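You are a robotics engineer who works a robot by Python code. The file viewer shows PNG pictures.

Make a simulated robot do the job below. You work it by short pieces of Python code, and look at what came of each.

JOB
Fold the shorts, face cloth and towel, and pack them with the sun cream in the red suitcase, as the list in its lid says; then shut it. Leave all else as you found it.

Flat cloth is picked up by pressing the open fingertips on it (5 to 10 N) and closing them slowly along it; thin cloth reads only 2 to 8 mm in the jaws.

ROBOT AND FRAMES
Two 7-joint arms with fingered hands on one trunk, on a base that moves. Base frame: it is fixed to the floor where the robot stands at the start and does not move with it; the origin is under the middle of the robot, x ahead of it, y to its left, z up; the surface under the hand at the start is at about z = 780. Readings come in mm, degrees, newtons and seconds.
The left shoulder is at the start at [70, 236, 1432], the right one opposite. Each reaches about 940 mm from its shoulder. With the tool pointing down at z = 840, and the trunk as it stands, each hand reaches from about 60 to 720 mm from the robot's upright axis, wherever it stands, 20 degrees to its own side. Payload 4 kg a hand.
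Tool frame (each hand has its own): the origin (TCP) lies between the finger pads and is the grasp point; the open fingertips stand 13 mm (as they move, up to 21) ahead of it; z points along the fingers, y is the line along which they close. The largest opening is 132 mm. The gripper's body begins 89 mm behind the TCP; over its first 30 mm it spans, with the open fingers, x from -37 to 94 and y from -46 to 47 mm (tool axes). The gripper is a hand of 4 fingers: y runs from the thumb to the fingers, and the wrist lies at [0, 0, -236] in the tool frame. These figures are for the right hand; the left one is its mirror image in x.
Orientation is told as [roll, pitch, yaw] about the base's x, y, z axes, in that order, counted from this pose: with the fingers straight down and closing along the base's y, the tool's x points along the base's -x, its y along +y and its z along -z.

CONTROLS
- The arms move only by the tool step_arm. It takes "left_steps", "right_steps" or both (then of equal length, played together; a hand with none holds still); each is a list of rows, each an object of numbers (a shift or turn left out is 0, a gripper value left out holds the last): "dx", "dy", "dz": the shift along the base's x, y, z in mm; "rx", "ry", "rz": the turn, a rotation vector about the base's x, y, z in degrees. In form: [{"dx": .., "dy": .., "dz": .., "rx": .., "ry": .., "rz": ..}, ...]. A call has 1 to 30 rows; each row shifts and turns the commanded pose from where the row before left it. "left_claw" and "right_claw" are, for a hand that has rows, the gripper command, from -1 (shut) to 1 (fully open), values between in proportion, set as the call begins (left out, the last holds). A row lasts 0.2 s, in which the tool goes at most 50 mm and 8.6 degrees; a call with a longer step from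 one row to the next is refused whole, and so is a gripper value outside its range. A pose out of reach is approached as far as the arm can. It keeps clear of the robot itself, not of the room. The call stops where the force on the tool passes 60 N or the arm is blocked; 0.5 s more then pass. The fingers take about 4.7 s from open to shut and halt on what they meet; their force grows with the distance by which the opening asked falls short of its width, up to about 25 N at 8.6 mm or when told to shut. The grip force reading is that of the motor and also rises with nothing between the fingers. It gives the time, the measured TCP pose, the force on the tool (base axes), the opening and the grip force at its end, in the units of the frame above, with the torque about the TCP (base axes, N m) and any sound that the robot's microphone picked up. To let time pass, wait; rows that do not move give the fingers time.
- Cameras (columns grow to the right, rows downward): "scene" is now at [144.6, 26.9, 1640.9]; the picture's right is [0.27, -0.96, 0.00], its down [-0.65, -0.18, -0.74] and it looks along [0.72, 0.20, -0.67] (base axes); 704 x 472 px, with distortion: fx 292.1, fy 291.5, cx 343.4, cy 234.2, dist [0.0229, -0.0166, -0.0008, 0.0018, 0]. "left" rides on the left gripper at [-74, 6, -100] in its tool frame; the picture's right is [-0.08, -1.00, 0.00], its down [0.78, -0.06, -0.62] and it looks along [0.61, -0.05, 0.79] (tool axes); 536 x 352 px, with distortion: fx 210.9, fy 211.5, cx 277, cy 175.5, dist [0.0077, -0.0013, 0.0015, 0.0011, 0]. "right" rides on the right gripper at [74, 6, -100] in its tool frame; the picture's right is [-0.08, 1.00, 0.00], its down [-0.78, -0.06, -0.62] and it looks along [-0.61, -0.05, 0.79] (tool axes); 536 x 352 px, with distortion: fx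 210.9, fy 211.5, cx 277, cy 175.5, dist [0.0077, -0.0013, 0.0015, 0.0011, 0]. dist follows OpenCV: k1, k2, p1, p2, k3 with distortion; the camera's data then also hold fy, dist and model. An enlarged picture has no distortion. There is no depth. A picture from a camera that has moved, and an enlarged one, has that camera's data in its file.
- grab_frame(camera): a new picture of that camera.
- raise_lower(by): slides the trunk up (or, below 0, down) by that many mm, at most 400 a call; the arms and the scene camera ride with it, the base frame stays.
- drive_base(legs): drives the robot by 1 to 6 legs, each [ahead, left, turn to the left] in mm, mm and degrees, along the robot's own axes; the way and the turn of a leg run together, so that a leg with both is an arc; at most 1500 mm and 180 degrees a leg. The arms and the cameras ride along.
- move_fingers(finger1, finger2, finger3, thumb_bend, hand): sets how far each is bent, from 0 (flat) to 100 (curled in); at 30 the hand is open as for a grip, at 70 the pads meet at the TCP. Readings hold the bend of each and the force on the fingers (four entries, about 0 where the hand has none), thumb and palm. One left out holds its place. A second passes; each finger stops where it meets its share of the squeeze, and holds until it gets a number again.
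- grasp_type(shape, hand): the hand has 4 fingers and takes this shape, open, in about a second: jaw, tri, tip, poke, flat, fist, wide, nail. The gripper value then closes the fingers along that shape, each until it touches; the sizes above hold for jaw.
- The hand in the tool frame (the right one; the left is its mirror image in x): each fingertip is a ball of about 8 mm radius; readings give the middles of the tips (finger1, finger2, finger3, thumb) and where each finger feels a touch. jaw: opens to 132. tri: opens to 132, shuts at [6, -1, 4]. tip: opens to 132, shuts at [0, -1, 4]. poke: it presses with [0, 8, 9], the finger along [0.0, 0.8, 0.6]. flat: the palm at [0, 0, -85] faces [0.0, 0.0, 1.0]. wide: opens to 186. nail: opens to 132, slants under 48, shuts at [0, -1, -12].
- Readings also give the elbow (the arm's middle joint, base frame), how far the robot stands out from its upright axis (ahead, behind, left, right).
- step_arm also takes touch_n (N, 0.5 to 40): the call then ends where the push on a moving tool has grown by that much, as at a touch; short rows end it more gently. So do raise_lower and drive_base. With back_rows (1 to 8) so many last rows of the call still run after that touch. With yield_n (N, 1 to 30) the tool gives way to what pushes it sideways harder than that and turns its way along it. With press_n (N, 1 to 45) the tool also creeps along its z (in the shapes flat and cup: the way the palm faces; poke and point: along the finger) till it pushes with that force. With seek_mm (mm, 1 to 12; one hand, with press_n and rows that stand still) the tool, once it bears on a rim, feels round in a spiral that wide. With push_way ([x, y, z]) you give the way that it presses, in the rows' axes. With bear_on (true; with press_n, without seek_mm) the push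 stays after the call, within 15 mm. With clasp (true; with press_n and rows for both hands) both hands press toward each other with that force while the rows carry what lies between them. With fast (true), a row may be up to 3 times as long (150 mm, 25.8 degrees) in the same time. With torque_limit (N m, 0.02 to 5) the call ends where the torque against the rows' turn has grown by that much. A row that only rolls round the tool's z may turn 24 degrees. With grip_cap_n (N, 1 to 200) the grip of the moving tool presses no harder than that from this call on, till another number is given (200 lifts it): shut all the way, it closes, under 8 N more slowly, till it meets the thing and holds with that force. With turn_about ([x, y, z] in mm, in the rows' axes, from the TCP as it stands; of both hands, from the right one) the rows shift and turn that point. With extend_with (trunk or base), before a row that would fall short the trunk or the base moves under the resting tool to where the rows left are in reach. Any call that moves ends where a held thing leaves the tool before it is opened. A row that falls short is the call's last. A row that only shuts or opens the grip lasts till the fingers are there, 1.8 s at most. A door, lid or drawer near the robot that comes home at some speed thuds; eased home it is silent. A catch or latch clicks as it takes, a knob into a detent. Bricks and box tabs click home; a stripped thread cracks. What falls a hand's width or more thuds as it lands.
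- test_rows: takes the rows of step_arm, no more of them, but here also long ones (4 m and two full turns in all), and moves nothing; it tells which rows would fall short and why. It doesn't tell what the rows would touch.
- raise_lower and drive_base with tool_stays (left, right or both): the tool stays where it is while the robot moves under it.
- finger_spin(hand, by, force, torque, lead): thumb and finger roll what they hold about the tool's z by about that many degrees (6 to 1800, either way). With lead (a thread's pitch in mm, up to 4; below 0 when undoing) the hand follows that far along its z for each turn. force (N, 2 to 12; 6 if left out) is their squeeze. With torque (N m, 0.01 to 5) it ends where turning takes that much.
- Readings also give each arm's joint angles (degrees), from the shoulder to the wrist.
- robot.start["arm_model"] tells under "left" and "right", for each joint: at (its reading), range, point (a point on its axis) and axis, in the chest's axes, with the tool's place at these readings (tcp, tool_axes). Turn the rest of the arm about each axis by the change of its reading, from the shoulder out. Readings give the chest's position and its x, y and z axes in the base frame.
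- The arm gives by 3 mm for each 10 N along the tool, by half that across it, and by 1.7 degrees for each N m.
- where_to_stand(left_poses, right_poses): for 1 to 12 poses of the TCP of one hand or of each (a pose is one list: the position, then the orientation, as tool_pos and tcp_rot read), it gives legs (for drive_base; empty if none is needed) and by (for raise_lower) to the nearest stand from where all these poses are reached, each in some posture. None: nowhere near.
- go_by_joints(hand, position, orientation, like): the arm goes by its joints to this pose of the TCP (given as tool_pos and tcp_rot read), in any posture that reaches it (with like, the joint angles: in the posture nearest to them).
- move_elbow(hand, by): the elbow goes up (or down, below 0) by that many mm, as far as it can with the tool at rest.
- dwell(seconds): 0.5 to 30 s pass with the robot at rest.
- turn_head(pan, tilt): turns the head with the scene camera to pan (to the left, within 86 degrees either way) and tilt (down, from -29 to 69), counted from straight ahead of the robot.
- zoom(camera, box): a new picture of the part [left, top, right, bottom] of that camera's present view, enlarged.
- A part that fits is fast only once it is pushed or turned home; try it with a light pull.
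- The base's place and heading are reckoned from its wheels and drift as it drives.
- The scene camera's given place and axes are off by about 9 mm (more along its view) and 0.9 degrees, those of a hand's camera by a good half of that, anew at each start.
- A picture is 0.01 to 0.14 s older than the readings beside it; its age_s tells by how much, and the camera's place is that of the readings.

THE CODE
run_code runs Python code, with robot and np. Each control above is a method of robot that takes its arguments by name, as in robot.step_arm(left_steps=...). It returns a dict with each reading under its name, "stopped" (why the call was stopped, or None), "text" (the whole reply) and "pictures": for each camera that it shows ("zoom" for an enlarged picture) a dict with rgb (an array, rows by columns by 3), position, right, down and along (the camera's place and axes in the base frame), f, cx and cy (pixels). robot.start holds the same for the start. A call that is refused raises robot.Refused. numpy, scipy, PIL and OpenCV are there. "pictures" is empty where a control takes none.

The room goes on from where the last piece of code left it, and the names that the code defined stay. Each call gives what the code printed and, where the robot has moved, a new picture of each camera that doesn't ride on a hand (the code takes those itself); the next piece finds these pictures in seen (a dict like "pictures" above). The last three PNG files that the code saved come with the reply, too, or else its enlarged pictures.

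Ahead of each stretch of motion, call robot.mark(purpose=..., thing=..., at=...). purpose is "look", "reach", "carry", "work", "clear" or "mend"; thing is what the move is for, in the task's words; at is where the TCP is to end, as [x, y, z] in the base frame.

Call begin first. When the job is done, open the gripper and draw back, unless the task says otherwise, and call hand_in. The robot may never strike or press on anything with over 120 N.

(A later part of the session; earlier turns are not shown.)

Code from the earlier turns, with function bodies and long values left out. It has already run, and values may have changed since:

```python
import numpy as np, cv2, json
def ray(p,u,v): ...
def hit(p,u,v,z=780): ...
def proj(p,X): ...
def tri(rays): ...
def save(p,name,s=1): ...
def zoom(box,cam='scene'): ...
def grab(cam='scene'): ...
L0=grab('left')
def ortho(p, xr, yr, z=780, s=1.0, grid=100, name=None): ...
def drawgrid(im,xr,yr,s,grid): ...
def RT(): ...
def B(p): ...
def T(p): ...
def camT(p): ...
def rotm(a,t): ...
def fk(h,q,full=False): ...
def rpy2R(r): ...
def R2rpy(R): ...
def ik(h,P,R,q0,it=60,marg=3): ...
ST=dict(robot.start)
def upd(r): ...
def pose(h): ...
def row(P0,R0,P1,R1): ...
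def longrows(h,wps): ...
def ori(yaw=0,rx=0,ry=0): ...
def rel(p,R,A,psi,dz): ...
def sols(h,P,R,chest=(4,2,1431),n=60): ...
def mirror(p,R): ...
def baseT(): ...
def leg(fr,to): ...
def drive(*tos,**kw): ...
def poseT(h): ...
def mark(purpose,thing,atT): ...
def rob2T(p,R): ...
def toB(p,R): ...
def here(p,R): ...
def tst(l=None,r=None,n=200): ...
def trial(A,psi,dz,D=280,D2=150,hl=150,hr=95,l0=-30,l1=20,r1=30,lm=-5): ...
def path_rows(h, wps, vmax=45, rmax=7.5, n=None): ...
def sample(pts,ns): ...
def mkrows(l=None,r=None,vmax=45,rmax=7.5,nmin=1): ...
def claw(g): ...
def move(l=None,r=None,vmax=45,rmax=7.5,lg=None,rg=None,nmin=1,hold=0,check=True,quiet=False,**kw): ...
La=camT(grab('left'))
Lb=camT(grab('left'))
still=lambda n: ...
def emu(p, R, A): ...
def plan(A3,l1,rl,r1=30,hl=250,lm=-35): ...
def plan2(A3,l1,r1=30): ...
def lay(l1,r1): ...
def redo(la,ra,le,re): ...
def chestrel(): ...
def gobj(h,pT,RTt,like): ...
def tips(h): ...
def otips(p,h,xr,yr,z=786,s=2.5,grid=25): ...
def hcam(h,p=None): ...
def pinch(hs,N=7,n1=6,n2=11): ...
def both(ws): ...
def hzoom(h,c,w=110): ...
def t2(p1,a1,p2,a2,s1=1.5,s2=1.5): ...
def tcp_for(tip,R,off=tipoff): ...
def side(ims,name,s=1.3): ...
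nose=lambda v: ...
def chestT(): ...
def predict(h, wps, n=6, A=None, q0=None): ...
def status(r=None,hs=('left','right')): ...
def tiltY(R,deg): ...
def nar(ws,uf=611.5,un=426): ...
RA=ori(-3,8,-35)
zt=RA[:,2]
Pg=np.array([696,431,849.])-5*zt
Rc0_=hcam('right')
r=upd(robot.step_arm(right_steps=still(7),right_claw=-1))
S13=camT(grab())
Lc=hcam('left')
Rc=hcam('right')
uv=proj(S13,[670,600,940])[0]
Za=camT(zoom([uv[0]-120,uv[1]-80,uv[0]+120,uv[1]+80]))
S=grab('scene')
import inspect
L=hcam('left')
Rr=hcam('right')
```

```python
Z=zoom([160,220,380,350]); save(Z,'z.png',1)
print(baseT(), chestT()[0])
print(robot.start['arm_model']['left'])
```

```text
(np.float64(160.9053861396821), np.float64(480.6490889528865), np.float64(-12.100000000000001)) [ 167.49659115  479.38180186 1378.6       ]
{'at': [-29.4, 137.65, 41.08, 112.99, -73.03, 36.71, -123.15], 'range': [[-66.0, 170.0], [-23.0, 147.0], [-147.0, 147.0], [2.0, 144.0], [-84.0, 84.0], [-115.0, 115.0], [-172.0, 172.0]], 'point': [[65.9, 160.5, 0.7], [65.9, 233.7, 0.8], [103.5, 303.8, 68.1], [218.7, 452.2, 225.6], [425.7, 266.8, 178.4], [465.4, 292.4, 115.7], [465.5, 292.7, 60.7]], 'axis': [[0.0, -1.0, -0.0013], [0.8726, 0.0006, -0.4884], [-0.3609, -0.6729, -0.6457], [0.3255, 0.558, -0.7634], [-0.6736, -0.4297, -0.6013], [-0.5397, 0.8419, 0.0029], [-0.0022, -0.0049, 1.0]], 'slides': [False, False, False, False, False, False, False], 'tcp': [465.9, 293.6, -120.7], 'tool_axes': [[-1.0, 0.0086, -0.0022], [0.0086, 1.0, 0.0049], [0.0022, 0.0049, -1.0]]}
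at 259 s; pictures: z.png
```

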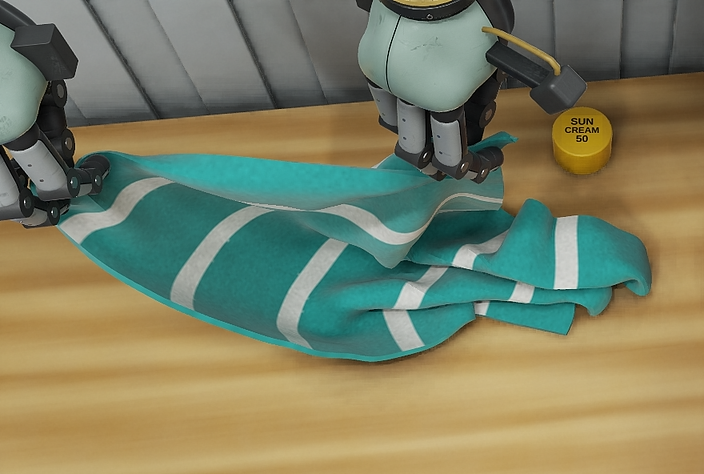

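```python
for z in (1300,1400,1450):
  for ry in (0,-25,-50):
    for u in (560,):
        l=[((u,745,z),ori(90,0,ry))]; r=[((u,465,z),ori(85,0,ry))]
        print(z,ry,u,tst([toB(*x) for x in l],[toB(*x) for x in r],110))
        for h,w in (('left',l),('right',r)):
            e=predict(h,w)[-1]; print('   ',h,np.round(e[0]),np.round(e[1]),np.round(e[2],1))
print(ST.keys())
print([ (k,ST[k]) for k in ST if 'stand' in k or 'out' in k])
```

```text
1300 0 560 ['left hand would fall short: row 1 (row 1: joint 1, 3, 5 at its end (1 is at the shoulder); short by 60.0 mm an']
    left [ 403.  931. 1604.] [ 169.   51. -143.  130.  -83.   44.  -20.] 35.0
    right [ 442.  194. 1608.] [131.   3. -93.  99. -81.  41.   2.] 0.0
1300 -25 560 ['left hand would fall short: row 1 (row 1: joint 4, 5 at its end (1 is at the shoulder); short by 115.0 mm and ']
    left [ 399.  950. 1585.] [ 169.   56. -132.  143.  -83.   29.   -4.] 62.5
    right [ 423.  182. 1626.] [135.   5. -87. 120. -79.  18.  22.] 0.0
1300 -50 560 ['left hand would fall short: row 1 (row 1: joint 4, 5 at its end (1 is at the shoulder); short by 168.0 mm and ', "right hand would fall short: row 1 (row 1: the arm would meet the robot's body; short by 34.0 mm and 8.0 degre"]
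    left [ 398.  952. 1582.] [ 169.   56. -131.  143.  -83.   19.   -2.] 115.3
    right [ 398.  241. 1653.] [142.  -3. -88. 136. -83.  -4.  47.] 0.2
1400 0 560 ['left hand would fall short: row 1 (row 1: joint 1, 3, 5 at its end (1 is at the shoulder); short by 136.0 mm a']
    left [ 400.  861. 1661.] [ 169.   36. -146.  115.  -83.   57.  -31.] 84.9
    right [ 376.  228. 1669.] [ 148.   -1. -100.   87.  -83.   58.  -11.] 0.2
1400 -25 560 ['left hand would fall short: row 1 (row 1: joint 1, 5 at its end (1 is at the shoulder); short by 172.0 mm and ']
    left [ 394.  935. 1604.] [ 169.   53. -121.  139.  -83.   34.   -1.] 106.8
    right [ 375.  180. 1665.] [145.   7. -84. 109. -83.  30.  11.] 0.1
1400 -50 560 ['left hand would fall short: row 1 (row 1: joint 4, 5 at its end (1 is at the shoulder); short by 224.0 mm and ', "right hand would fall short: row 1 (row 1: the arm would meet the robot's body; short by 37.0 mm and 6.0 degre"]
    left [ 391.  965. 1569.] [ 169.   60. -116.  143.  -83.   21.   -2.] 127.2
    right [ 348.  195. 1683.] [150.   6. -82. 128. -83.   9.  32.] 0.1
1450 0 560 ['left hand would fall short: row 1 (row 1: joint 1, 3, 5 at its end (1 is at the shoulder); short by 179.0 mm a']
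    left [ 398.  844. 1671.] [ 169.   32. -146.  108.  -83.   61.  -34.] 114.2
    right [ 331.  268. 1692.] [ 158.   -6. -111.   79.  -83.   71.  -21.] 0.0
1450 -25 560 ['left hand would fall short: row 1 (row 1: joint 1, 5 at its end (1 is at the shoulder); short by 211.0 mm and ']
    left [ 392.  954. 1583.] [ 169.   57. -117.  132.  -83.   36.   -8.] 132.1
    right [ 340.  189. 1687.] [152.   7. -87. 102. -83.  37.   4.] 0.1
1450 -50 560 ['left hand would fall short: row 1 (row 1: joint 4, 5 at its end (1 is at the shoulder); short by 249.0 mm and ', "right hand would fall short: row 1 (row 1: the arm would meet the robot's body; short by 66.0 mm and 10.0 degr"]
    left [ 370. 1025. 1441.] [ 169.   84. -100.  143.  -83.   20.  -20.] 133.0
    right [ 322.  183. 1694.] [154.   8. -81. 122. -83.  14.  24.] 0.1
dict_keys(['stopped', 'text', 'clock', 'left_tool_pos', 'left_tcp_rot', 'left_wrist_force', 'left_ft_torque', 'left_finger_gap', 'left_grasp_force', 'left_shape', 'left_bend', 'left_finger forces', 'left_fingertips', 'left_joint angles', 'left_elbow', 'right_tool_pos', 'right_tcp_rot', 'right_wrist_force', 'right_ft_torque', 'right_finger_gap', 'right_grasp_force', 'right_shape', 'right_bend', 'right_finger forces', 'right_fingertips', 'right_joint angles', 'right_elbow', 'trunk travel left (down, up)', 'robot x, y, heading', 'stands out', 'chest position', 'chest axes', 'head pan, tilt', 'pictures', 'arm_model', "left joints allow a turn about the tool's z of", "right joints allow a turn about the tool's z of", 'left_mean force', 'right_mean force', 'left_touch', 'right_touch', 'the right forearm leant on something, up to 29 N', 'stops so far', 'stopped in row 9 (right hand)', 'the right forearm leant on something, up to 8 N'])
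[('stands out', [540.0, 290.0, 620.0, 300.0]), ("left joints allow a turn about the tool's z of", [140.0, -200.0]), ("right joints allow a turn about the tool's z of", [150.0, -180.0])]
at 259 s; pictures: scene
```

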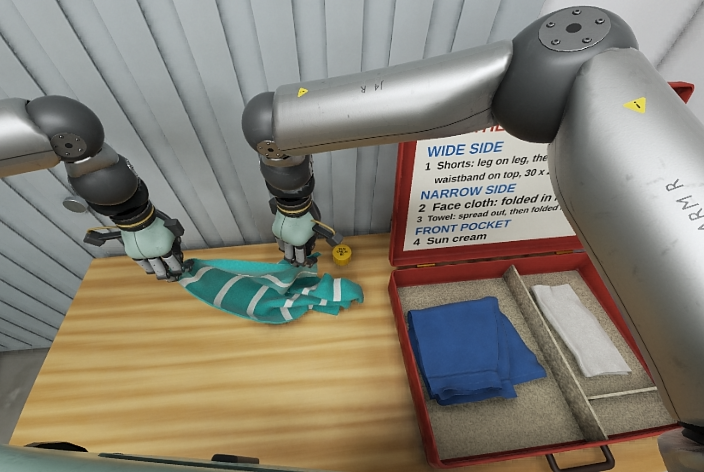

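```python
print(ST['trunk travel left (down, up)'])
A=(120,640,0)
for z in (1300,1380):
  for ry in (0,-20):
    for u in (580,660):
        l=[((u,790,z),ori(90,0,ry))]; r=[((u,490,z),ori(85,0,ry))]
        print(z,ry,u,tst([emu(*x,A) for x in l],[emu(*x,A) for x in r],110))
        for h,w in (('left',l),('right',r)):
            e=predict(h,w,A=A)[-1]; print('   ',h,np.round(e[0]),np.round(e[1]),np.round(e[2],1))
```

```text
[-858.0, 82.0]
1300 0 580 ['every row is in reach']
    left [ 408. 1029. 1603.] [ 137.   31. -110.  109.  -83.   40.  -17.] 0.0
    right [ 408.  251. 1603.] [ 138.   31. -111.  109.  -83.   40.  -12.] 0.0
1300 0 660 ['every row is in reach']
    left [ 436.  981. 1602.] [ 134.   22. -118.   90.  -83.   40.  -30.] 0.1
    right [ 436.  299. 1601.] [ 134.   22. -118.   90.  -83.   41.  -25.] 0.0
1300 -20 580 ['every row is in reach']
    left [ 396. 1066. 1586.] [ 136.   38. -100.  127.  -83.   20.   -1.] 0.0
    right [ 393.  214. 1588.] [ 137.   38. -101.  127.  -82.   20.    4.] 0.0
1300 -20 660 ['every row is in reach']
    left [ 425. 1044. 1573.] [ 130.   34. -103.  111.  -83.   16.  -14.] 0.1
    right [ 413.  240. 1589.] [ 135.   33. -109.  111.  -78.   18.   -8.] 0.0
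1380 0 580 ['every row is in reach']
    left [ 361.  993. 1659.] [ 151.   24. -120.  100.  -83.   53.  -26.] 0.0
    right [ 361.  287. 1659.] [ 151.   24. -120.  100.  -83.   53.  -21.] 0.0
1380 0 660 ['every row is in reach']
    left [ 397.  933. 1653.] [ 146.   14. -130.   80.  -83.   56.  -40.] 0.0
    right [ 397.  347. 1653.] [ 146.   13. -130.   80.  -83.   56.  -35.] 0.0
1380 -20 580 ['every row is in reach']
    left [ 352. 1051. 1633.] [ 149.   35. -104.  118.  -83.   32.   -9.] 0.1
    right [ 351.  229. 1632.] [ 149.   35. -104.  118.  -83.   32.   -4.] 0.2
1380 -20 660 ['every row is in reach']
    left [ 389. 1023. 1624.] [ 142.   30. -108.  102.  -83.   27.  -20.] 0.2
    right [ 388.  257. 1624.] [ 143.   30. -108.  102.  -83.   27.  -16.] 0.0
at 259 s; pictures: scene
```

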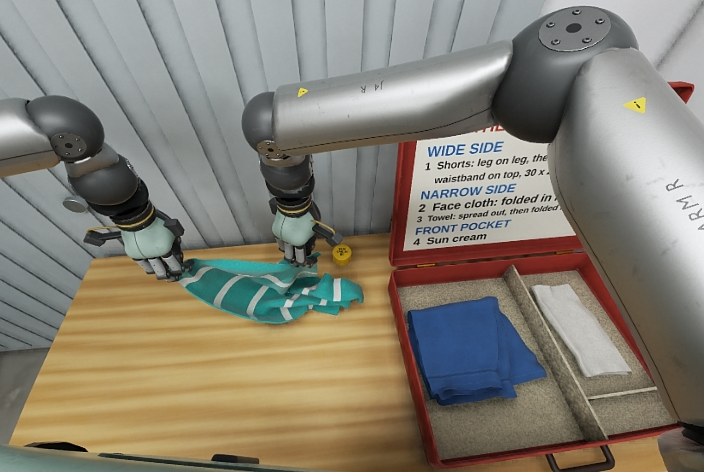

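```python
A=(-150,640,0)
for ah,z in ((300,1060),(330,1080),(300,1000),(330,950),(640,810),(670,810)):
    u=A[0]+ah
    for ry in ((0,) if ah<600 else (0,-12)):
        l=[((u,800,z),ori(90,0,ry))]; r=[((u,480,z),ori(85,0,ry))]
        print(ah,z,ry,tst([emu(*x,A) for x in l],[emu(*x,A) for x in r],110))
        for h,w in (('left',l),('right',r)):
            e=predict(h,w,A=A)[-1]; print('   ',h,np.round(e[0]),np.round(e[1]),np.round(e[2],1))
pics=[(k,np.round(v['along'],2),np.round(v['position'])) for k,v in globals().items() if isinstance(v,dict) and 'rgb' in v and 'along' in v]
for p in pics: print(p)
```

```text
300 1060 0 ['left hand would fall short: row 1 (row 1: joint 4, 5 at its end (1 is at the shoulder); short by 58.0 mm and 3', 'right hand would fall short: row 1 (row 1: joint 4 at its end (1 is at the shoulder); short by 27.0 mm and 2.0']
    left [ 205. 1075. 1368.] [ 87.  40. -89. 143. -83.   1.  13.] 15.0
    right [ 204.  204. 1368.] [ 88.  40. -89. 143. -83.   1.  18.] 15.3
330 1080 0 ['every row is in reach']
    left [ 193. 1073. 1468.] [ 110.   39. -109.  143.  -74.    5.   12.] 0.2
    right [ 193.  207. 1465.] [ 109.   39. -108.  143.  -75.    5.   17.] 0.4
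300 1000 0 ['every row is in reach']
    left [ 216. 1057. 1409.] [  98.   36. -117.  143.  -71.  -13.   13.] 0.0
    right [ 218.  234. 1434.] [ 103.   34. -123.  143.  -65.  -12.   18.] 0.1
330 950 0 ['every row is in reach']
    left [ 217. 1056. 1376.] [  92.   36. -120.  132.  -67.  -17.    3.] 0.0
    right [ 226.  241. 1408.] [  99.   32. -128.  133.  -59.  -16.    9.] 0.1
640 810 0 ['every row is in reach']
    left [ 249.  872. 1267.] [  74.    3. -127.   35.  -53.   20.  -47.] 0.1
    right [ 256.  409. 1288.] [  79.    2. -142.   42.  -42.   27.  -28.] 0.0
640 810 -12 ['every row is in reach']
    left [ 248.  942. 1286.] [  77.   15. -123.   60.  -45.   -3.  -40.] 0.2
    right [ 259.  362. 1315.] [  83.   10. -140.   62.  -35.    4.  -22.] 0.1
670 810 0 ['every row is in reach']
    left [ 232.  821. 1235.] [  69.   -6. -146.   15.  -46.   40.  -41.] 3.0
    right [ 233.  457. 1237.] [  70.   -6. -146.   16.  -45.   39.  -36.] 2.8
670 810 -12 ['every row is in reach']
    left [ 250.  913. 1276.] [  75.   11. -123.   48.  -45.    3.  -43.] 0.0
    right [ 258.  383. 1301.] [  81.    7. -141.   52.  -35.   10.  -24.] 0.2
('S0', array([ 0.72,  0.2 , -0.67]), array([ 145.,   27., 1641.]))
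('L0', array([-0.62, -0.04, -0.78]), array([ 548.,  302., 1408.]))
('R0', array([ 0.61, -0.04, -0.79]), array([ 411.,  -30., 1087.]))
('S1', array([ 0.37,  0.37, -0.85]), array([ 108.,   56., 1617.]))
('La', array([ 0.04, -0.93, -0.37]), array([ 299., 1307., 1090.]))
('Lb', array([ 0.04, -0.93, -0.37]), array([ 299., 1306.,  922.]))
('Sa', array([ 0.37,  0.37, -0.85]), array([ 108.,   56., 1617.]))
('a', array([ 0.61,  0.01, -0.79]), array([ 212.,  594., 1572.]))
('c', array([ 0.61,  0.03, -0.79]), array([  76.,  799., 1573.]))
('S2', array([ 0.61,  0.03, -0.79]), array([  67.,  823., 1625.]))
('Rr', array([ 0.43,  0.44, -0.79]), array([ 611.,  428., 1160.]))
('Ra', array([-0.05, -0.62, -0.79]), array([ 718., 1152., 1139.]))
('S3', array([ 0.54,  0.29, -0.79]), array([ 141.,  963., 1624.]))
('Rb', array([-0.05, -0.62, -0.79]), array([ 717., 1151.,  970.]))
('S4', array([ 0.54,  0.29, -0.79]), array([ 140.,  961., 1455.]))
('Lc', array([ 0.05, -0.61, -0.79]), array([ 657.,  806., 1158.]))
('Rc', array([ 0.43,  0.44, -0.79]), array([ 611.,  428., 1160.]))
('L', array([ 0.05, -0.61, -0.79]), array([ 657.,  805., 1158.]))
('Sx', array([ 0.45,  0.41, -0.79]), array([-101.,  965., 1454.]))
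('S5', array([ 0.49,  0.37, -0.79]), array([ 118.,  439., 1455.]))
('S6', array([ 0.61,  0.03, -0.79]), array([ 241.,  802., 1573.]))
('S7', array([ 0.61,  0.03, -0.79]), array([  74.,  800., 1574.]))
('zl', array([ 0.54,  0.3 , -0.79]), array([ 503.,  790., 1061.]))
('zr', array([ 0.3 ,  0.54, -0.79]), array([ 458.,  501., 1060.]))
('S8', array([ 0.61,  0.03, -0.79]), array([  76.,  799., 1573.]))
('S9', array([ 0.61,  0.03, -0.79]), array([ 106.,  174., 1573.]))
('S10', array([ 0.61,  0.03, -0.79]), array([ 104.,  175., 1573.]))
('f', array([ 0.61,  0.03, -0.79]), array([ 104.,  175., 1573.]))
('S11', array([ 0.39, -0.47, -0.79]), array([  19.,  730., 1573.]))
('S12', array([ 0.36, -0.49, -0.79]), array([ 194.,  132., 1572.]))
('Slid', array([ 0.36, -0.49, -0.79]), array([ 194.,  132., 1572.]))
('S13', array([ 0.6 , -0.1 , -0.79]), array([ 299.,  456., 1572.]))
('Za', array([ 0.6 , -0.1 , -0.79]), array([ 299.,  456., 1572.]))
('z0', array([ 0.74,  0.01, -0.67]), array([ 147.,  -10., 1641.]))
('zr2', array([ 0.63,  0.47, -0.62]), array([ 521.,  396., 1037.]))
('zr3', array([ 0.52,  0.49, -0.69]), array([596., 378., 983.]))
('Rc0_', array([ 0.95,  0.  , -0.3 ]), array([580., 423., 893.]))
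('S', array([ 0.61,  0.06, -0.79]), array([ 178.,  516., 1572.]))
('Z', array([ 0.61,  0.06, -0.79]), array([ 178.,  516., 1572.]))
at 259 s; pictures: scene
```

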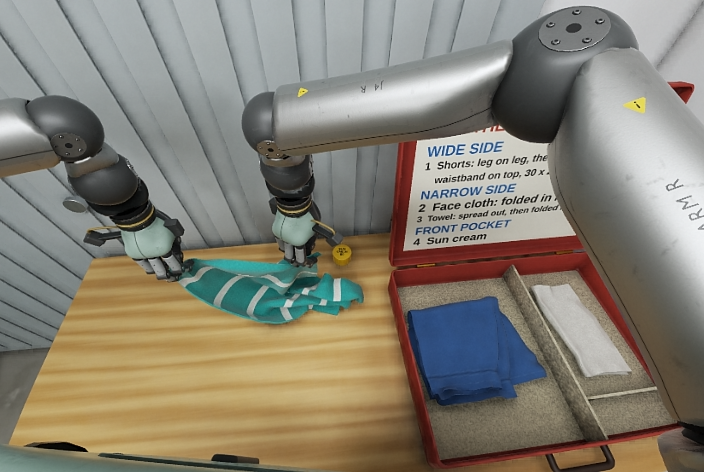

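```python
ims=[ortho(p,(-900,400),(-400,1400),0,0.35,200) for p in (L,camT(La) if False else La,Lb)]
side(ims,'f.png',1)
side([La['rgb'],L0['rgb']],'g.png',1.3)
```

```text
at 259 s; pictures: f.png, g.png
```

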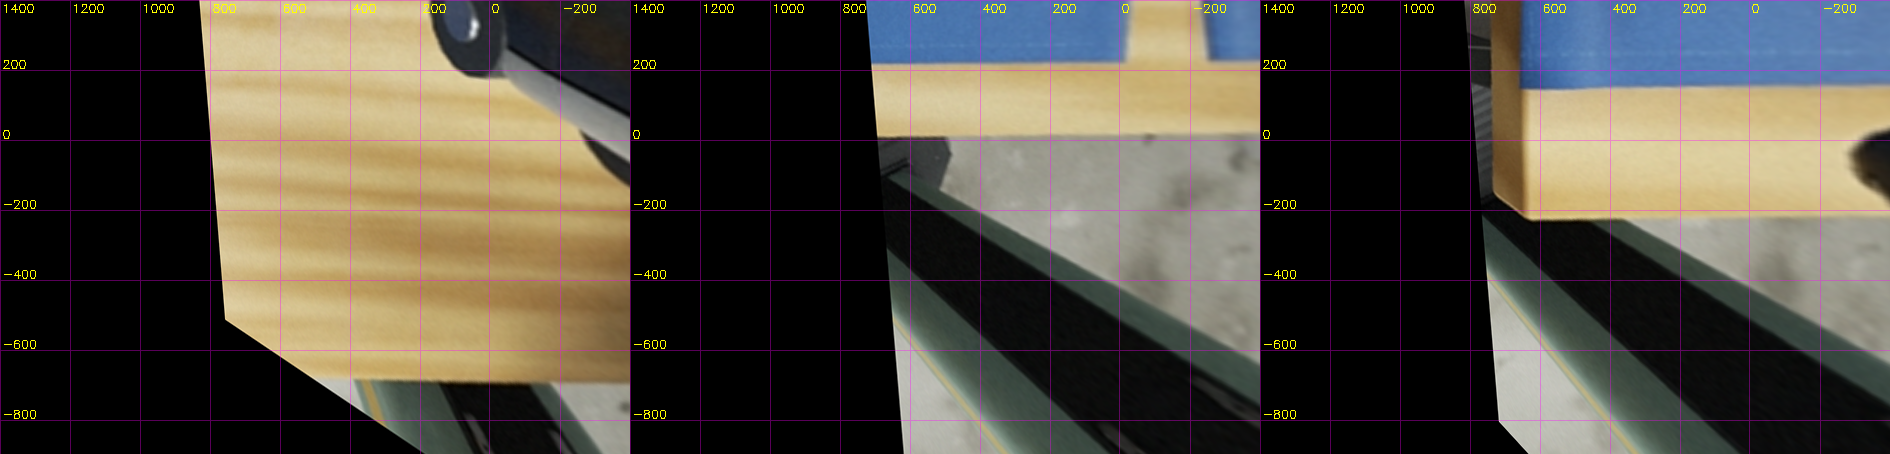

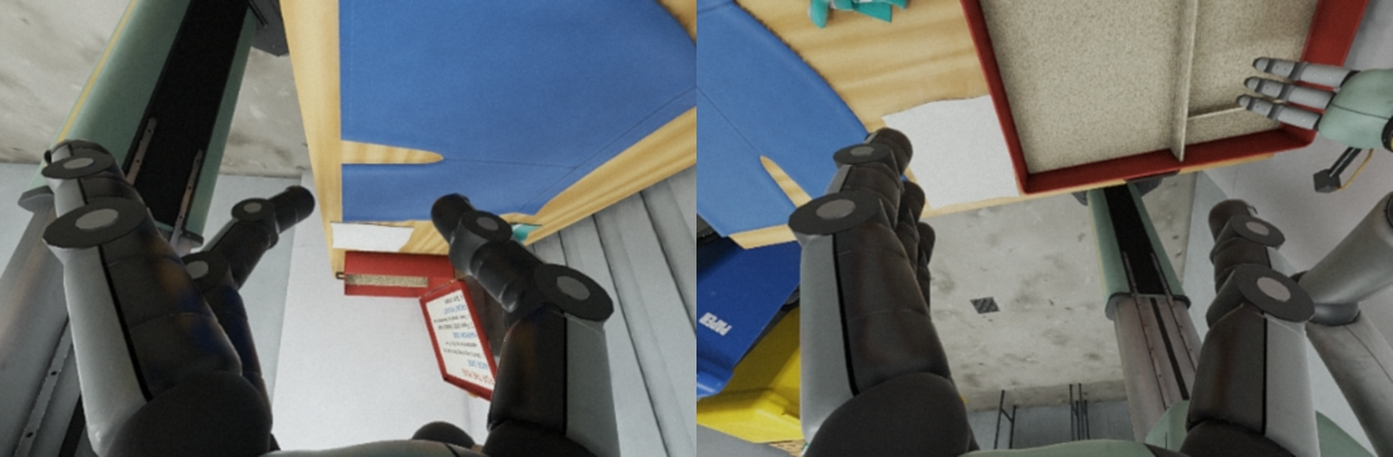

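```python
mark('work','towel',(140,500,1050))
r=drive((-190,640,0))
status()
bu,bv,bp=baseT()
move(l=[((bu+335,bv+145,1050),ori(90))],r=[((bu+335,bv-145,1050),ori(75))],vmax=30,rmax=5,hold=3)
S=grab('scene'); save(S,'s.png',1.5)
L=hcam('left'); Rr=hcam('right'); side([L['rgb'],Rr['rgb']],'h.png',1.5)
```

```text
drive [[-366.4, 121.7, 12.1]] -> [-179.   636.7   -0.8] None
left [ 263.   990.3 1056.9] [ -0.   -0.5 101.4] gap 0.0 gf 25.5 F [ 0.3 -0.2 -0.3] q [112, 66, -119, 119, -79, 3, -27]
right [ 304.6  737.1 1060. ] [-0.3  0.2 61.4] gap 0.0 gf 24.7 F [-0.3  0.7 -0.5] q [105, -8, -110, 83, -70, 17, 29]
  elbows [  58. 1176. 1427.] [ 221.  472. 1456.]
left [ 155.7  776.6 1050.2] [ 0.1  0.4 89.5] gap 0.0 gf 25.2 F [ -0.7 -10.7  -0.5] q [108, 34, -113, 142, -70, -1, 14]
right [ 156.7  495.6 1051.1] [ 0.2 -0.8 74.7] gap 0.0 gf 24.4 F [ 0.7 11.  -0.4] q [109, 34, -114, 140, -69, -1, 28]
  elbows [ 190. 1040. 1460.] [ 180.  227. 1464.]
stopped: None {'left_mean force': [1.94, -11.06, -0.27], 'right_mean force': [-2.05, 10.48, -0.25]}
at 265 s; pictures: scene, s.png, h.png
```

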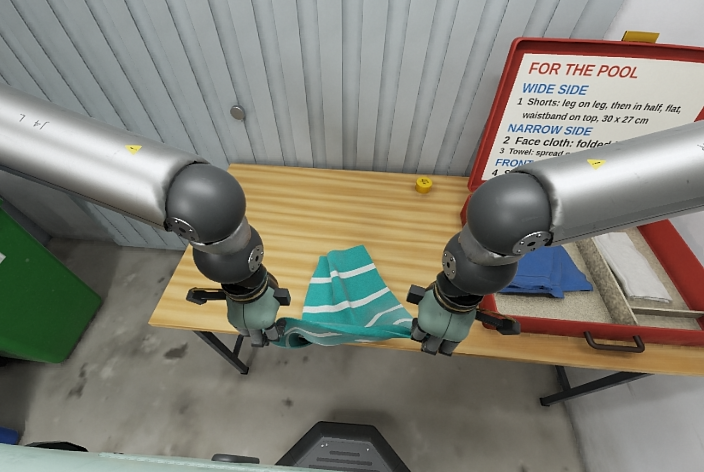

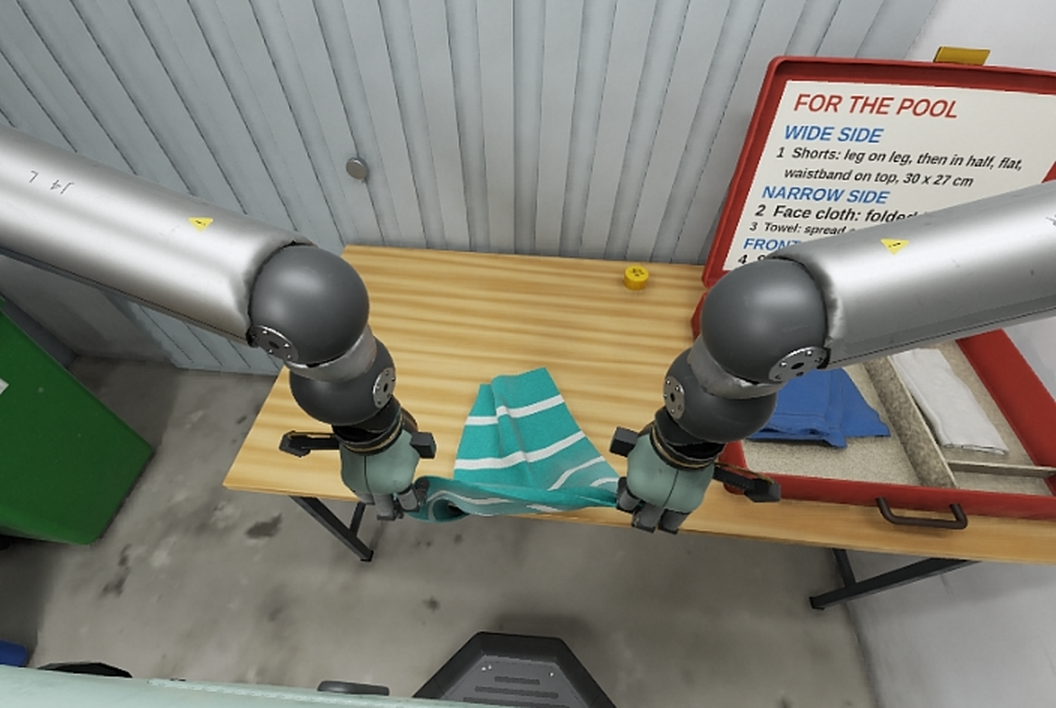

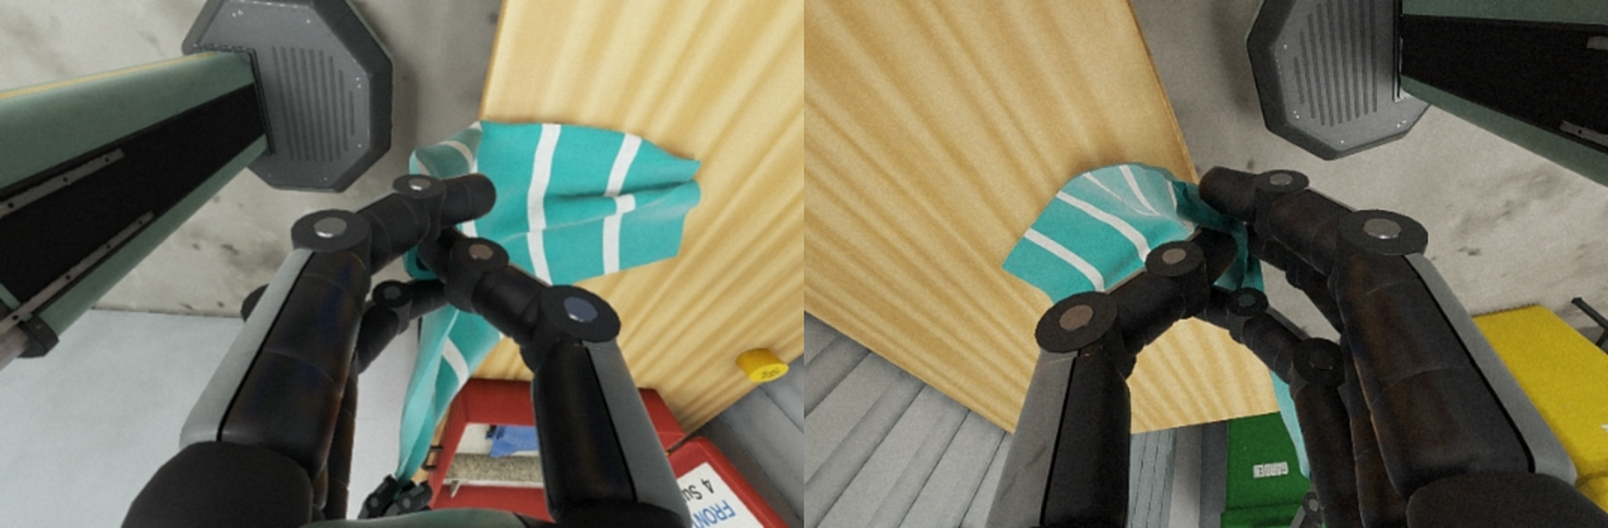

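```python
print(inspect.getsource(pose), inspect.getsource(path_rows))
Pl,Rl=poseT('left');Pr,Rr_=poseT('right')
mark('work','towel',(-90,500,1050))
r=upd(robot.step_arm(left_steps=[dict(zip(('dx','dy','dz'),map(float,B((0,-7,0))-B((0,0,0)))))],right_steps=[dict(zip(('dx','dy','dz'),map(float,B((0,7,0))-B((0,0,0)))))]));status()
bu,bv,bp=baseT()
r=drive((bu-240,bv,0))
status()
S=grab('scene'); save(S,'s.png',1.5)
L=hcam('left'); Rr=hcam('right'); side([L['rgb'],Rr['rgb']],'h.png',1.5)
```

```text
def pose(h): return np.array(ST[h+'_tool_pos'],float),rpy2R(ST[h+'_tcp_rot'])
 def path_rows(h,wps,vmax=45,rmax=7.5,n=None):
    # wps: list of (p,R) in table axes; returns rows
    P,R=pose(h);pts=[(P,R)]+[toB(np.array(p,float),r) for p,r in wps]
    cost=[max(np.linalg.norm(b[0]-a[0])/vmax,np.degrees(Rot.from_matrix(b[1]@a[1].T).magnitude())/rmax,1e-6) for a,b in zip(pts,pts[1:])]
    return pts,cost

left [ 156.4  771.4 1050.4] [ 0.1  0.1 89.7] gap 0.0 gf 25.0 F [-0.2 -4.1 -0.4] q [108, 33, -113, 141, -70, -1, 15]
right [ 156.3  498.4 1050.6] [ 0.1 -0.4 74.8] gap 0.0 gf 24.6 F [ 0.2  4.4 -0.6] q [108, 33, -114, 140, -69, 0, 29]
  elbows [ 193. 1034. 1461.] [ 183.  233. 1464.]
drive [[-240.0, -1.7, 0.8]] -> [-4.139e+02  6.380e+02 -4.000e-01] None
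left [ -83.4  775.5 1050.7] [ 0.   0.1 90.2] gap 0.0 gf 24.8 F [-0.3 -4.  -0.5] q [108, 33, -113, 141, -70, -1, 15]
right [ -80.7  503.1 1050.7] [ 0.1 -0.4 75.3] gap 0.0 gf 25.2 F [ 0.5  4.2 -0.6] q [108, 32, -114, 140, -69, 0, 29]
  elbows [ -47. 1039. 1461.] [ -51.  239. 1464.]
at 268 s; pictures: scene, s.png, h.png
```

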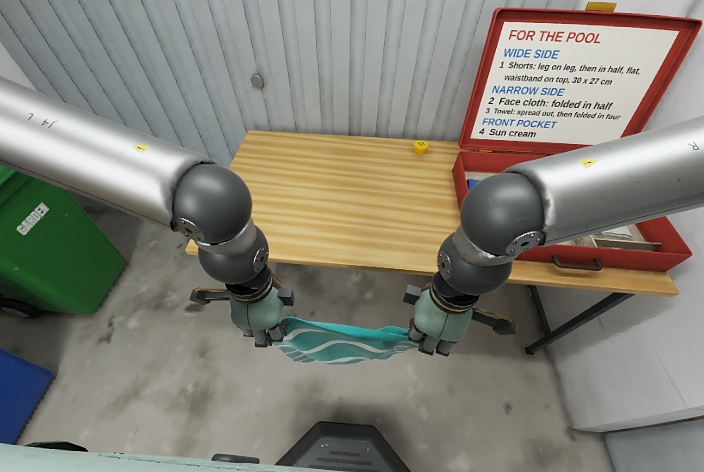

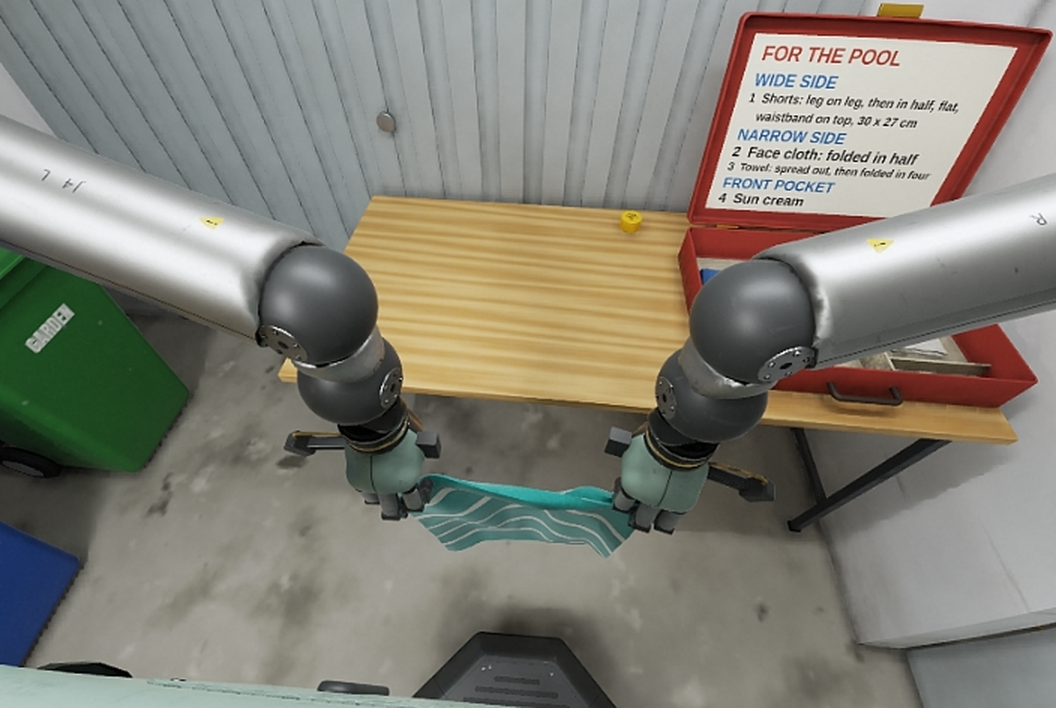

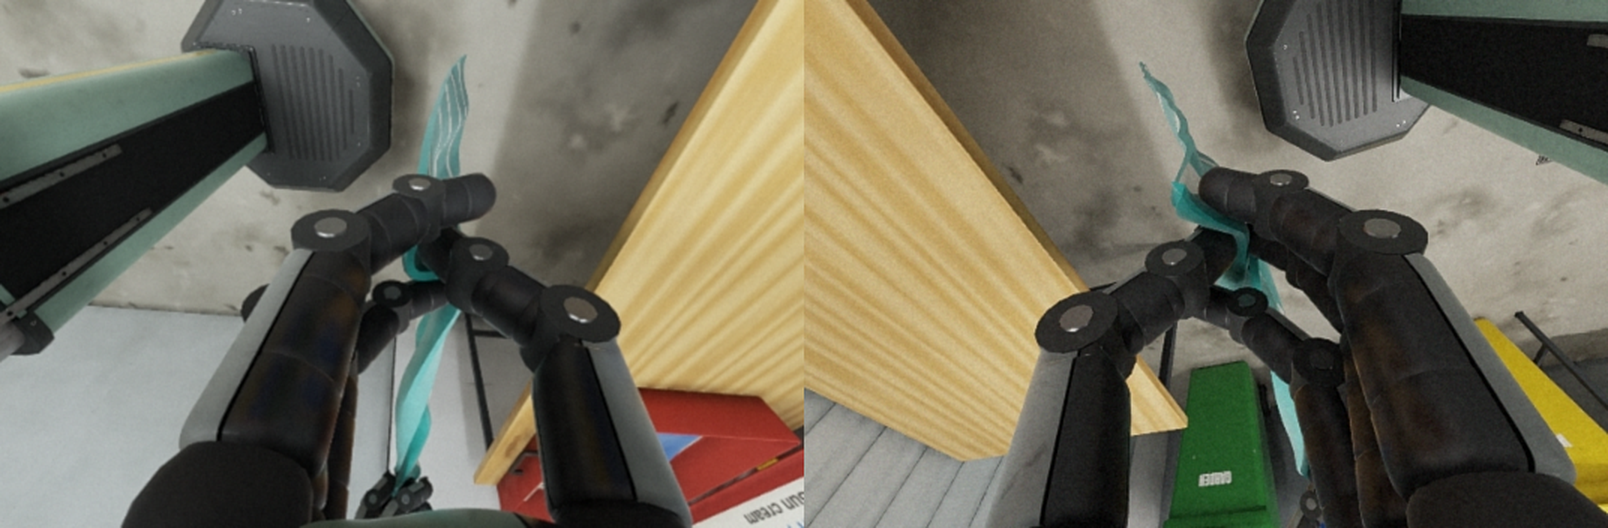

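```python
Z=zoom([250,280,450,400]); save(Z,'z.png',1.5)
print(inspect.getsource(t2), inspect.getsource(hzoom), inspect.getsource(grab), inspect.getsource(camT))
ST_=camT(S) if False else S
Sx=camT(grab('scene'))
print(Sx['position'],S['position'])
# bottom-left corner: scene (300,367) left cam (465/1.5,55/1.5); bottom-right: scene (406,371), right cam ((1143-804)/1.5,63/1.5)
print(t2(Sx,(450,551),L,(465,55),1.5,1.5))
print(t2(Sx,(608,557),Rr,(1143-804,63),1.5,1.5))
zl=hzoom('left',(290,130),200); zr=hzoom('right',(270,150),200); side([zl['rgb'],zr['rgb']],'h.png',1.3)
```

```text
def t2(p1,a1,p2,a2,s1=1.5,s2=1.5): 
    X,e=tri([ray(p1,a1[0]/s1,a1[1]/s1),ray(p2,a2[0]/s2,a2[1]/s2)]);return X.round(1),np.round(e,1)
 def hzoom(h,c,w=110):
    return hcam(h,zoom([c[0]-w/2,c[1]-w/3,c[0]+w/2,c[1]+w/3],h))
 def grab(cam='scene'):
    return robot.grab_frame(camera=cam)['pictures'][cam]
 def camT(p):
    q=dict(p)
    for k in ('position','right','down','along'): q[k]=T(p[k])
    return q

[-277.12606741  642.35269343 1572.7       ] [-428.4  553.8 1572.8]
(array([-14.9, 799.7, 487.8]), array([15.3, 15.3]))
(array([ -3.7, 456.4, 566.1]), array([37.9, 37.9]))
at 271 s; pictures: z.png, h.png
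```

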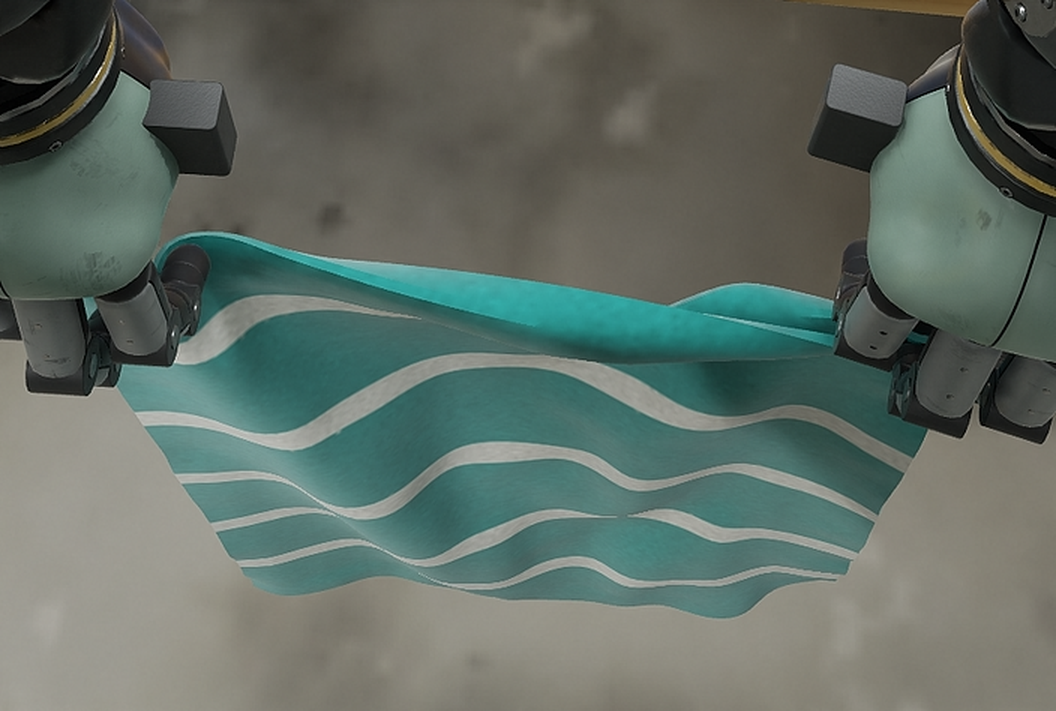

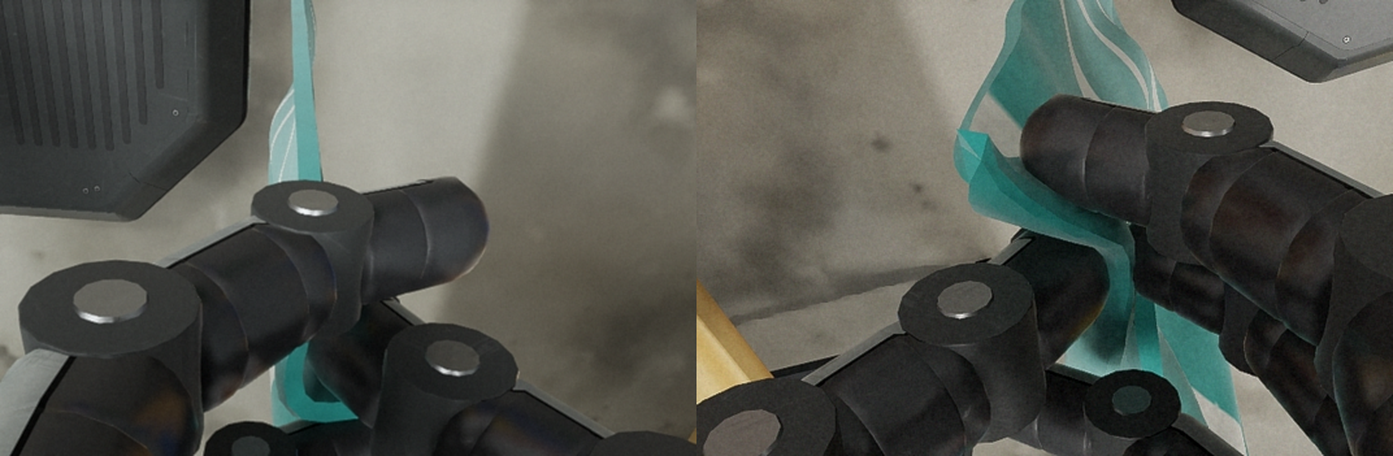

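```python
Sx=camT(grab('scene'));Z=camT(zoom([250,280,450,400]))
L=hcam('left'); Rr=hcam('right')
save(Z,'z.png',1.5); side([L['rgb'],Rr['rgb']],'h.png',1.5)
```

```text
at 274 s; pictures: z.png, h.png
```

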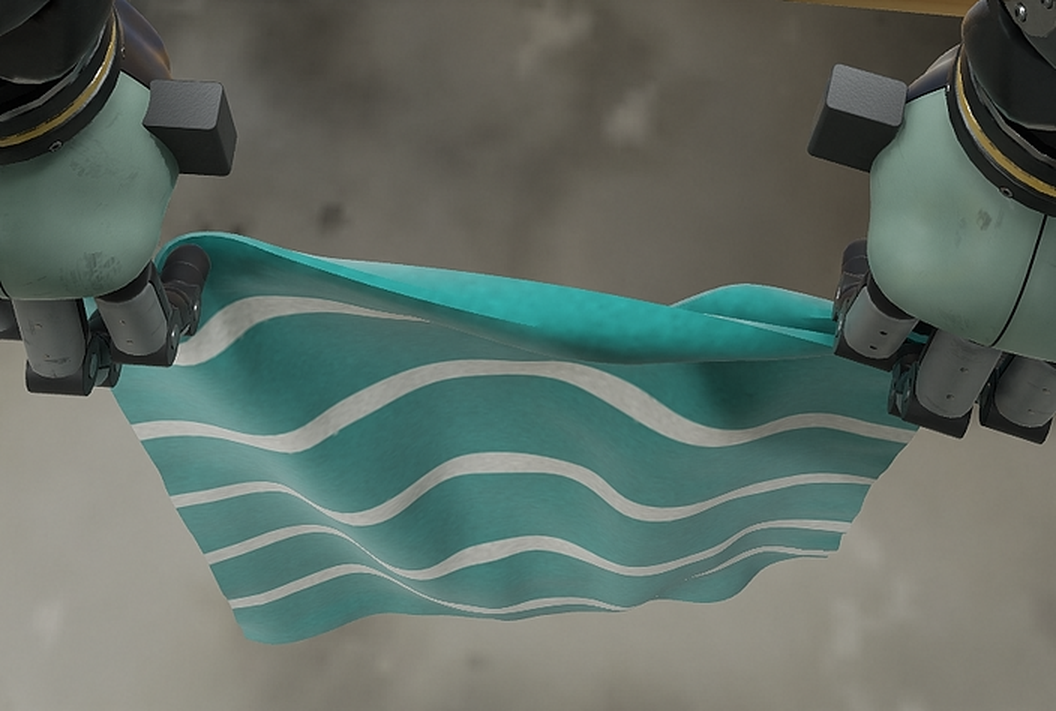

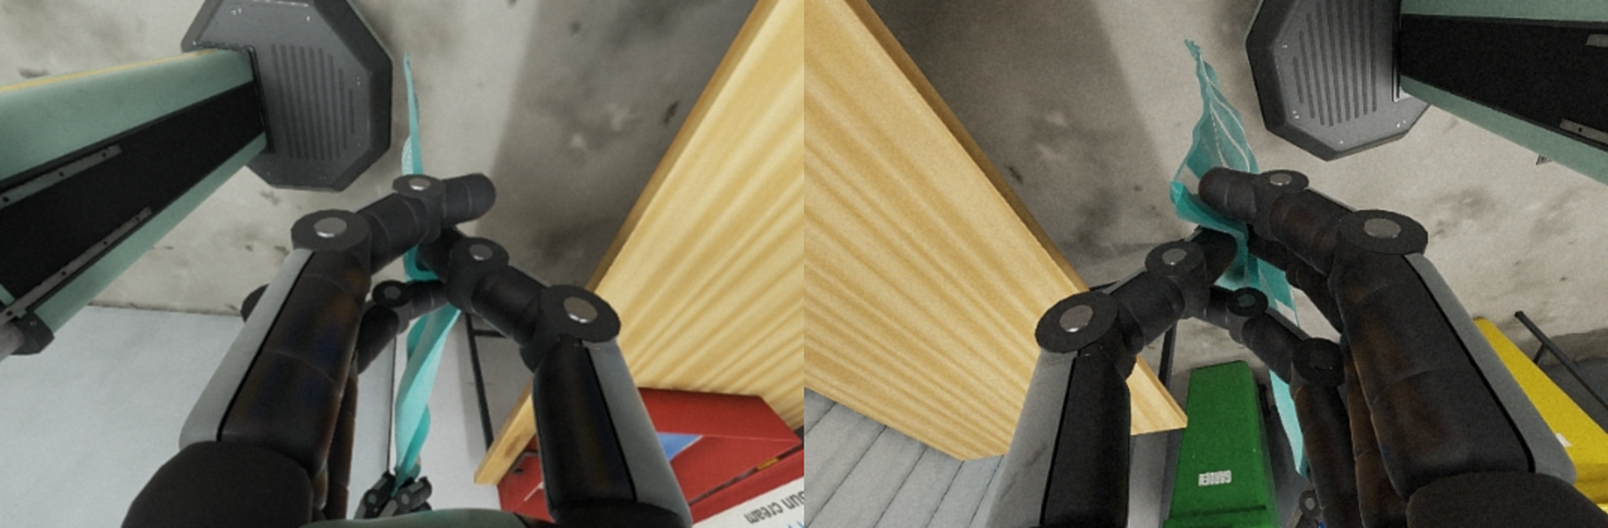

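```python
print(t2(Z,(245,640),L,(407,55)))
print(t2(Z,(830,555),Rr,(1190-804,40)))
# earlier pictures with tail on the table gave the length too
bu,bv,bp=baseT(); print(bu,bv,bp)
l=[((bu+470,776,990),ori(90)),((bu+600,776,900),ori(90,0,-5))]; r=[((bu+470,504,990),ori(75)),((bu+600,504,900),ori(75,0,-5))]
print(tst([toB(*x) for x in l],[toB(*x) for x in r],110))
A=(165,640,0)
for u,ry in ((800,-8),(830,-12),(850,-15)):
    l=[((u,776,800),ori(90,0,ry))]; r=[((u,504,805),ori(75,0,ry))]
    print(u,tst([emu(*x,A) for x in l],[emu(*x,A) for x in r],110))
    for h,w in (('left',l),('right',r)):
        e=predict(h,w,A=A)[-1]; print('   ',h,np.round(e[0]),np.round(e[1]),np.round(e[2],1))
ortho(Sx,(100,1000),(-400,1300),780,0.7,100,'o.png');
```

```text
(array([-109.1,  794.5,  526.3]), array([9.5, 9.5]))
(array([-51.1, 452. , 547.1]), array([7.3, 7.3]))
-413.93759857208266 638.0104658141411 -0.40000000000000036
['every row is in reach']
800 ['every row is in reach']
    left [ 566.  903. 1278.] [  76.    9. -126.   52.  -46.    4.  -38.] 0.0
    right [ 568.  375. 1284.] [  77.    9. -127.   53.  -46.    4.  -22.] 0.0
830 ['every row is in reach']
    left [ 565.  892. 1271.] [  75.    7. -126.   46.  -43.    4.  -40.] 0.0
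    right [ 567.  385. 1276.] [  76.    7. -127.   48.  -43.    4.  -24.] 0.0
850 ['every row is in reach']
    left [ 563.  885. 1265.] [  74.    6. -126.   43.  -41.    3.  -41.] 0.0
    right [ 565.  392. 1270.] [  75.    6. -127.   44.  -41.    3.  -25.] 0.0
at 275 s; pictures: scene, o.png
```

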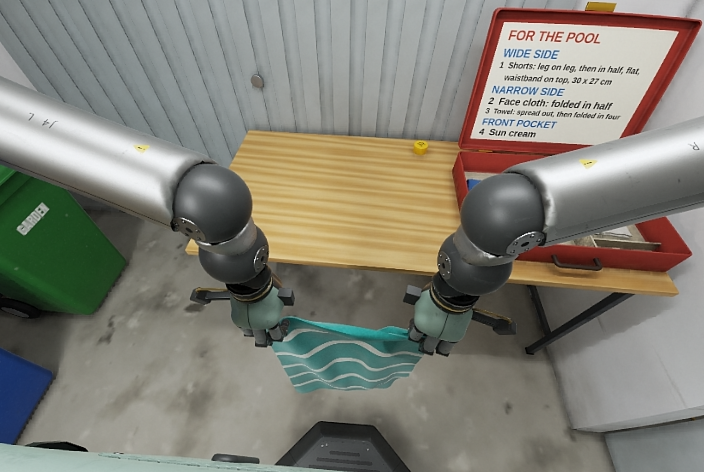

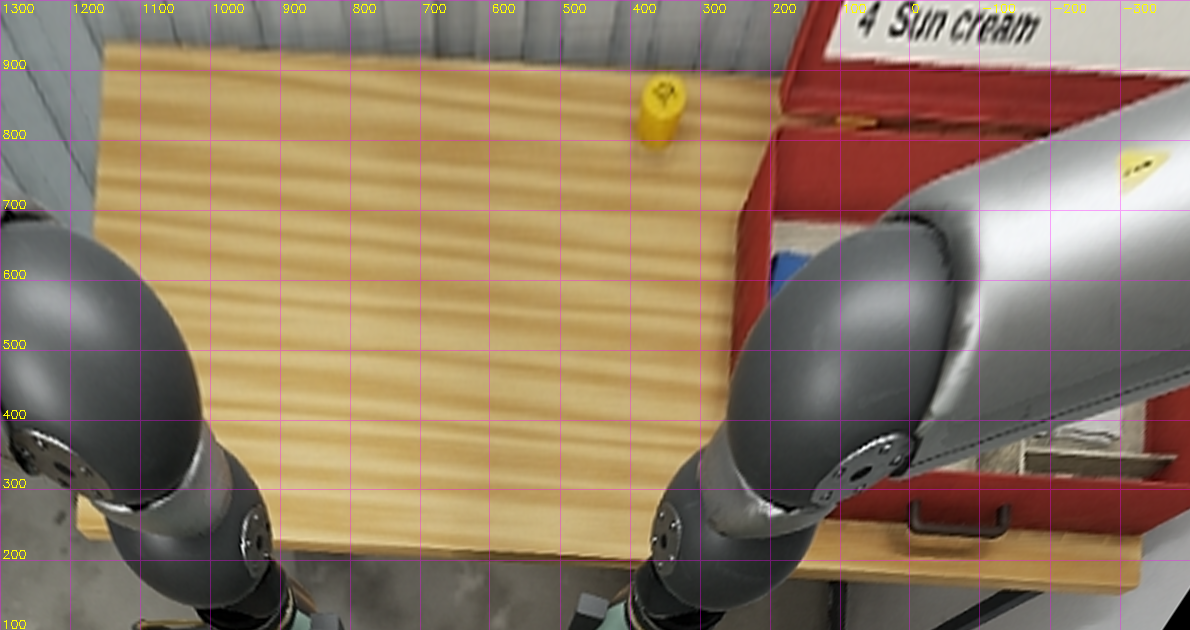

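```python
Sraw=grab('scene')
TH=np.radians(11.6)
print(baseT()); status()
Sx=camT(Sraw); ortho(Sx,(100,1000),(-400,1300),780,0.7,100,'o.png');
```

```text
(np.float64(-443.53248463983584), np.float64(617.803063337512), np.float64(2.3000000000000007))
left [-119.9  770.7 1050.7] [-0.   0.1 92.9] gap 0.0 gf 24.8 F [-0.1 -4.  -0.5] q [108, 33, -113, 141, -70, -1, 15]
right [-104.3  498.8 1050.7] [ 0.1 -0.4 78. ] gap 0.0 gf 25.2 F [ 0.3  4.2 -0.6] q [108, 32, -114, 140, -69, 0, 29]
  elbows [ -96. 1036. 1461.] [ -62.  236. 1464.]
at 275 s; pictures: o.png
```

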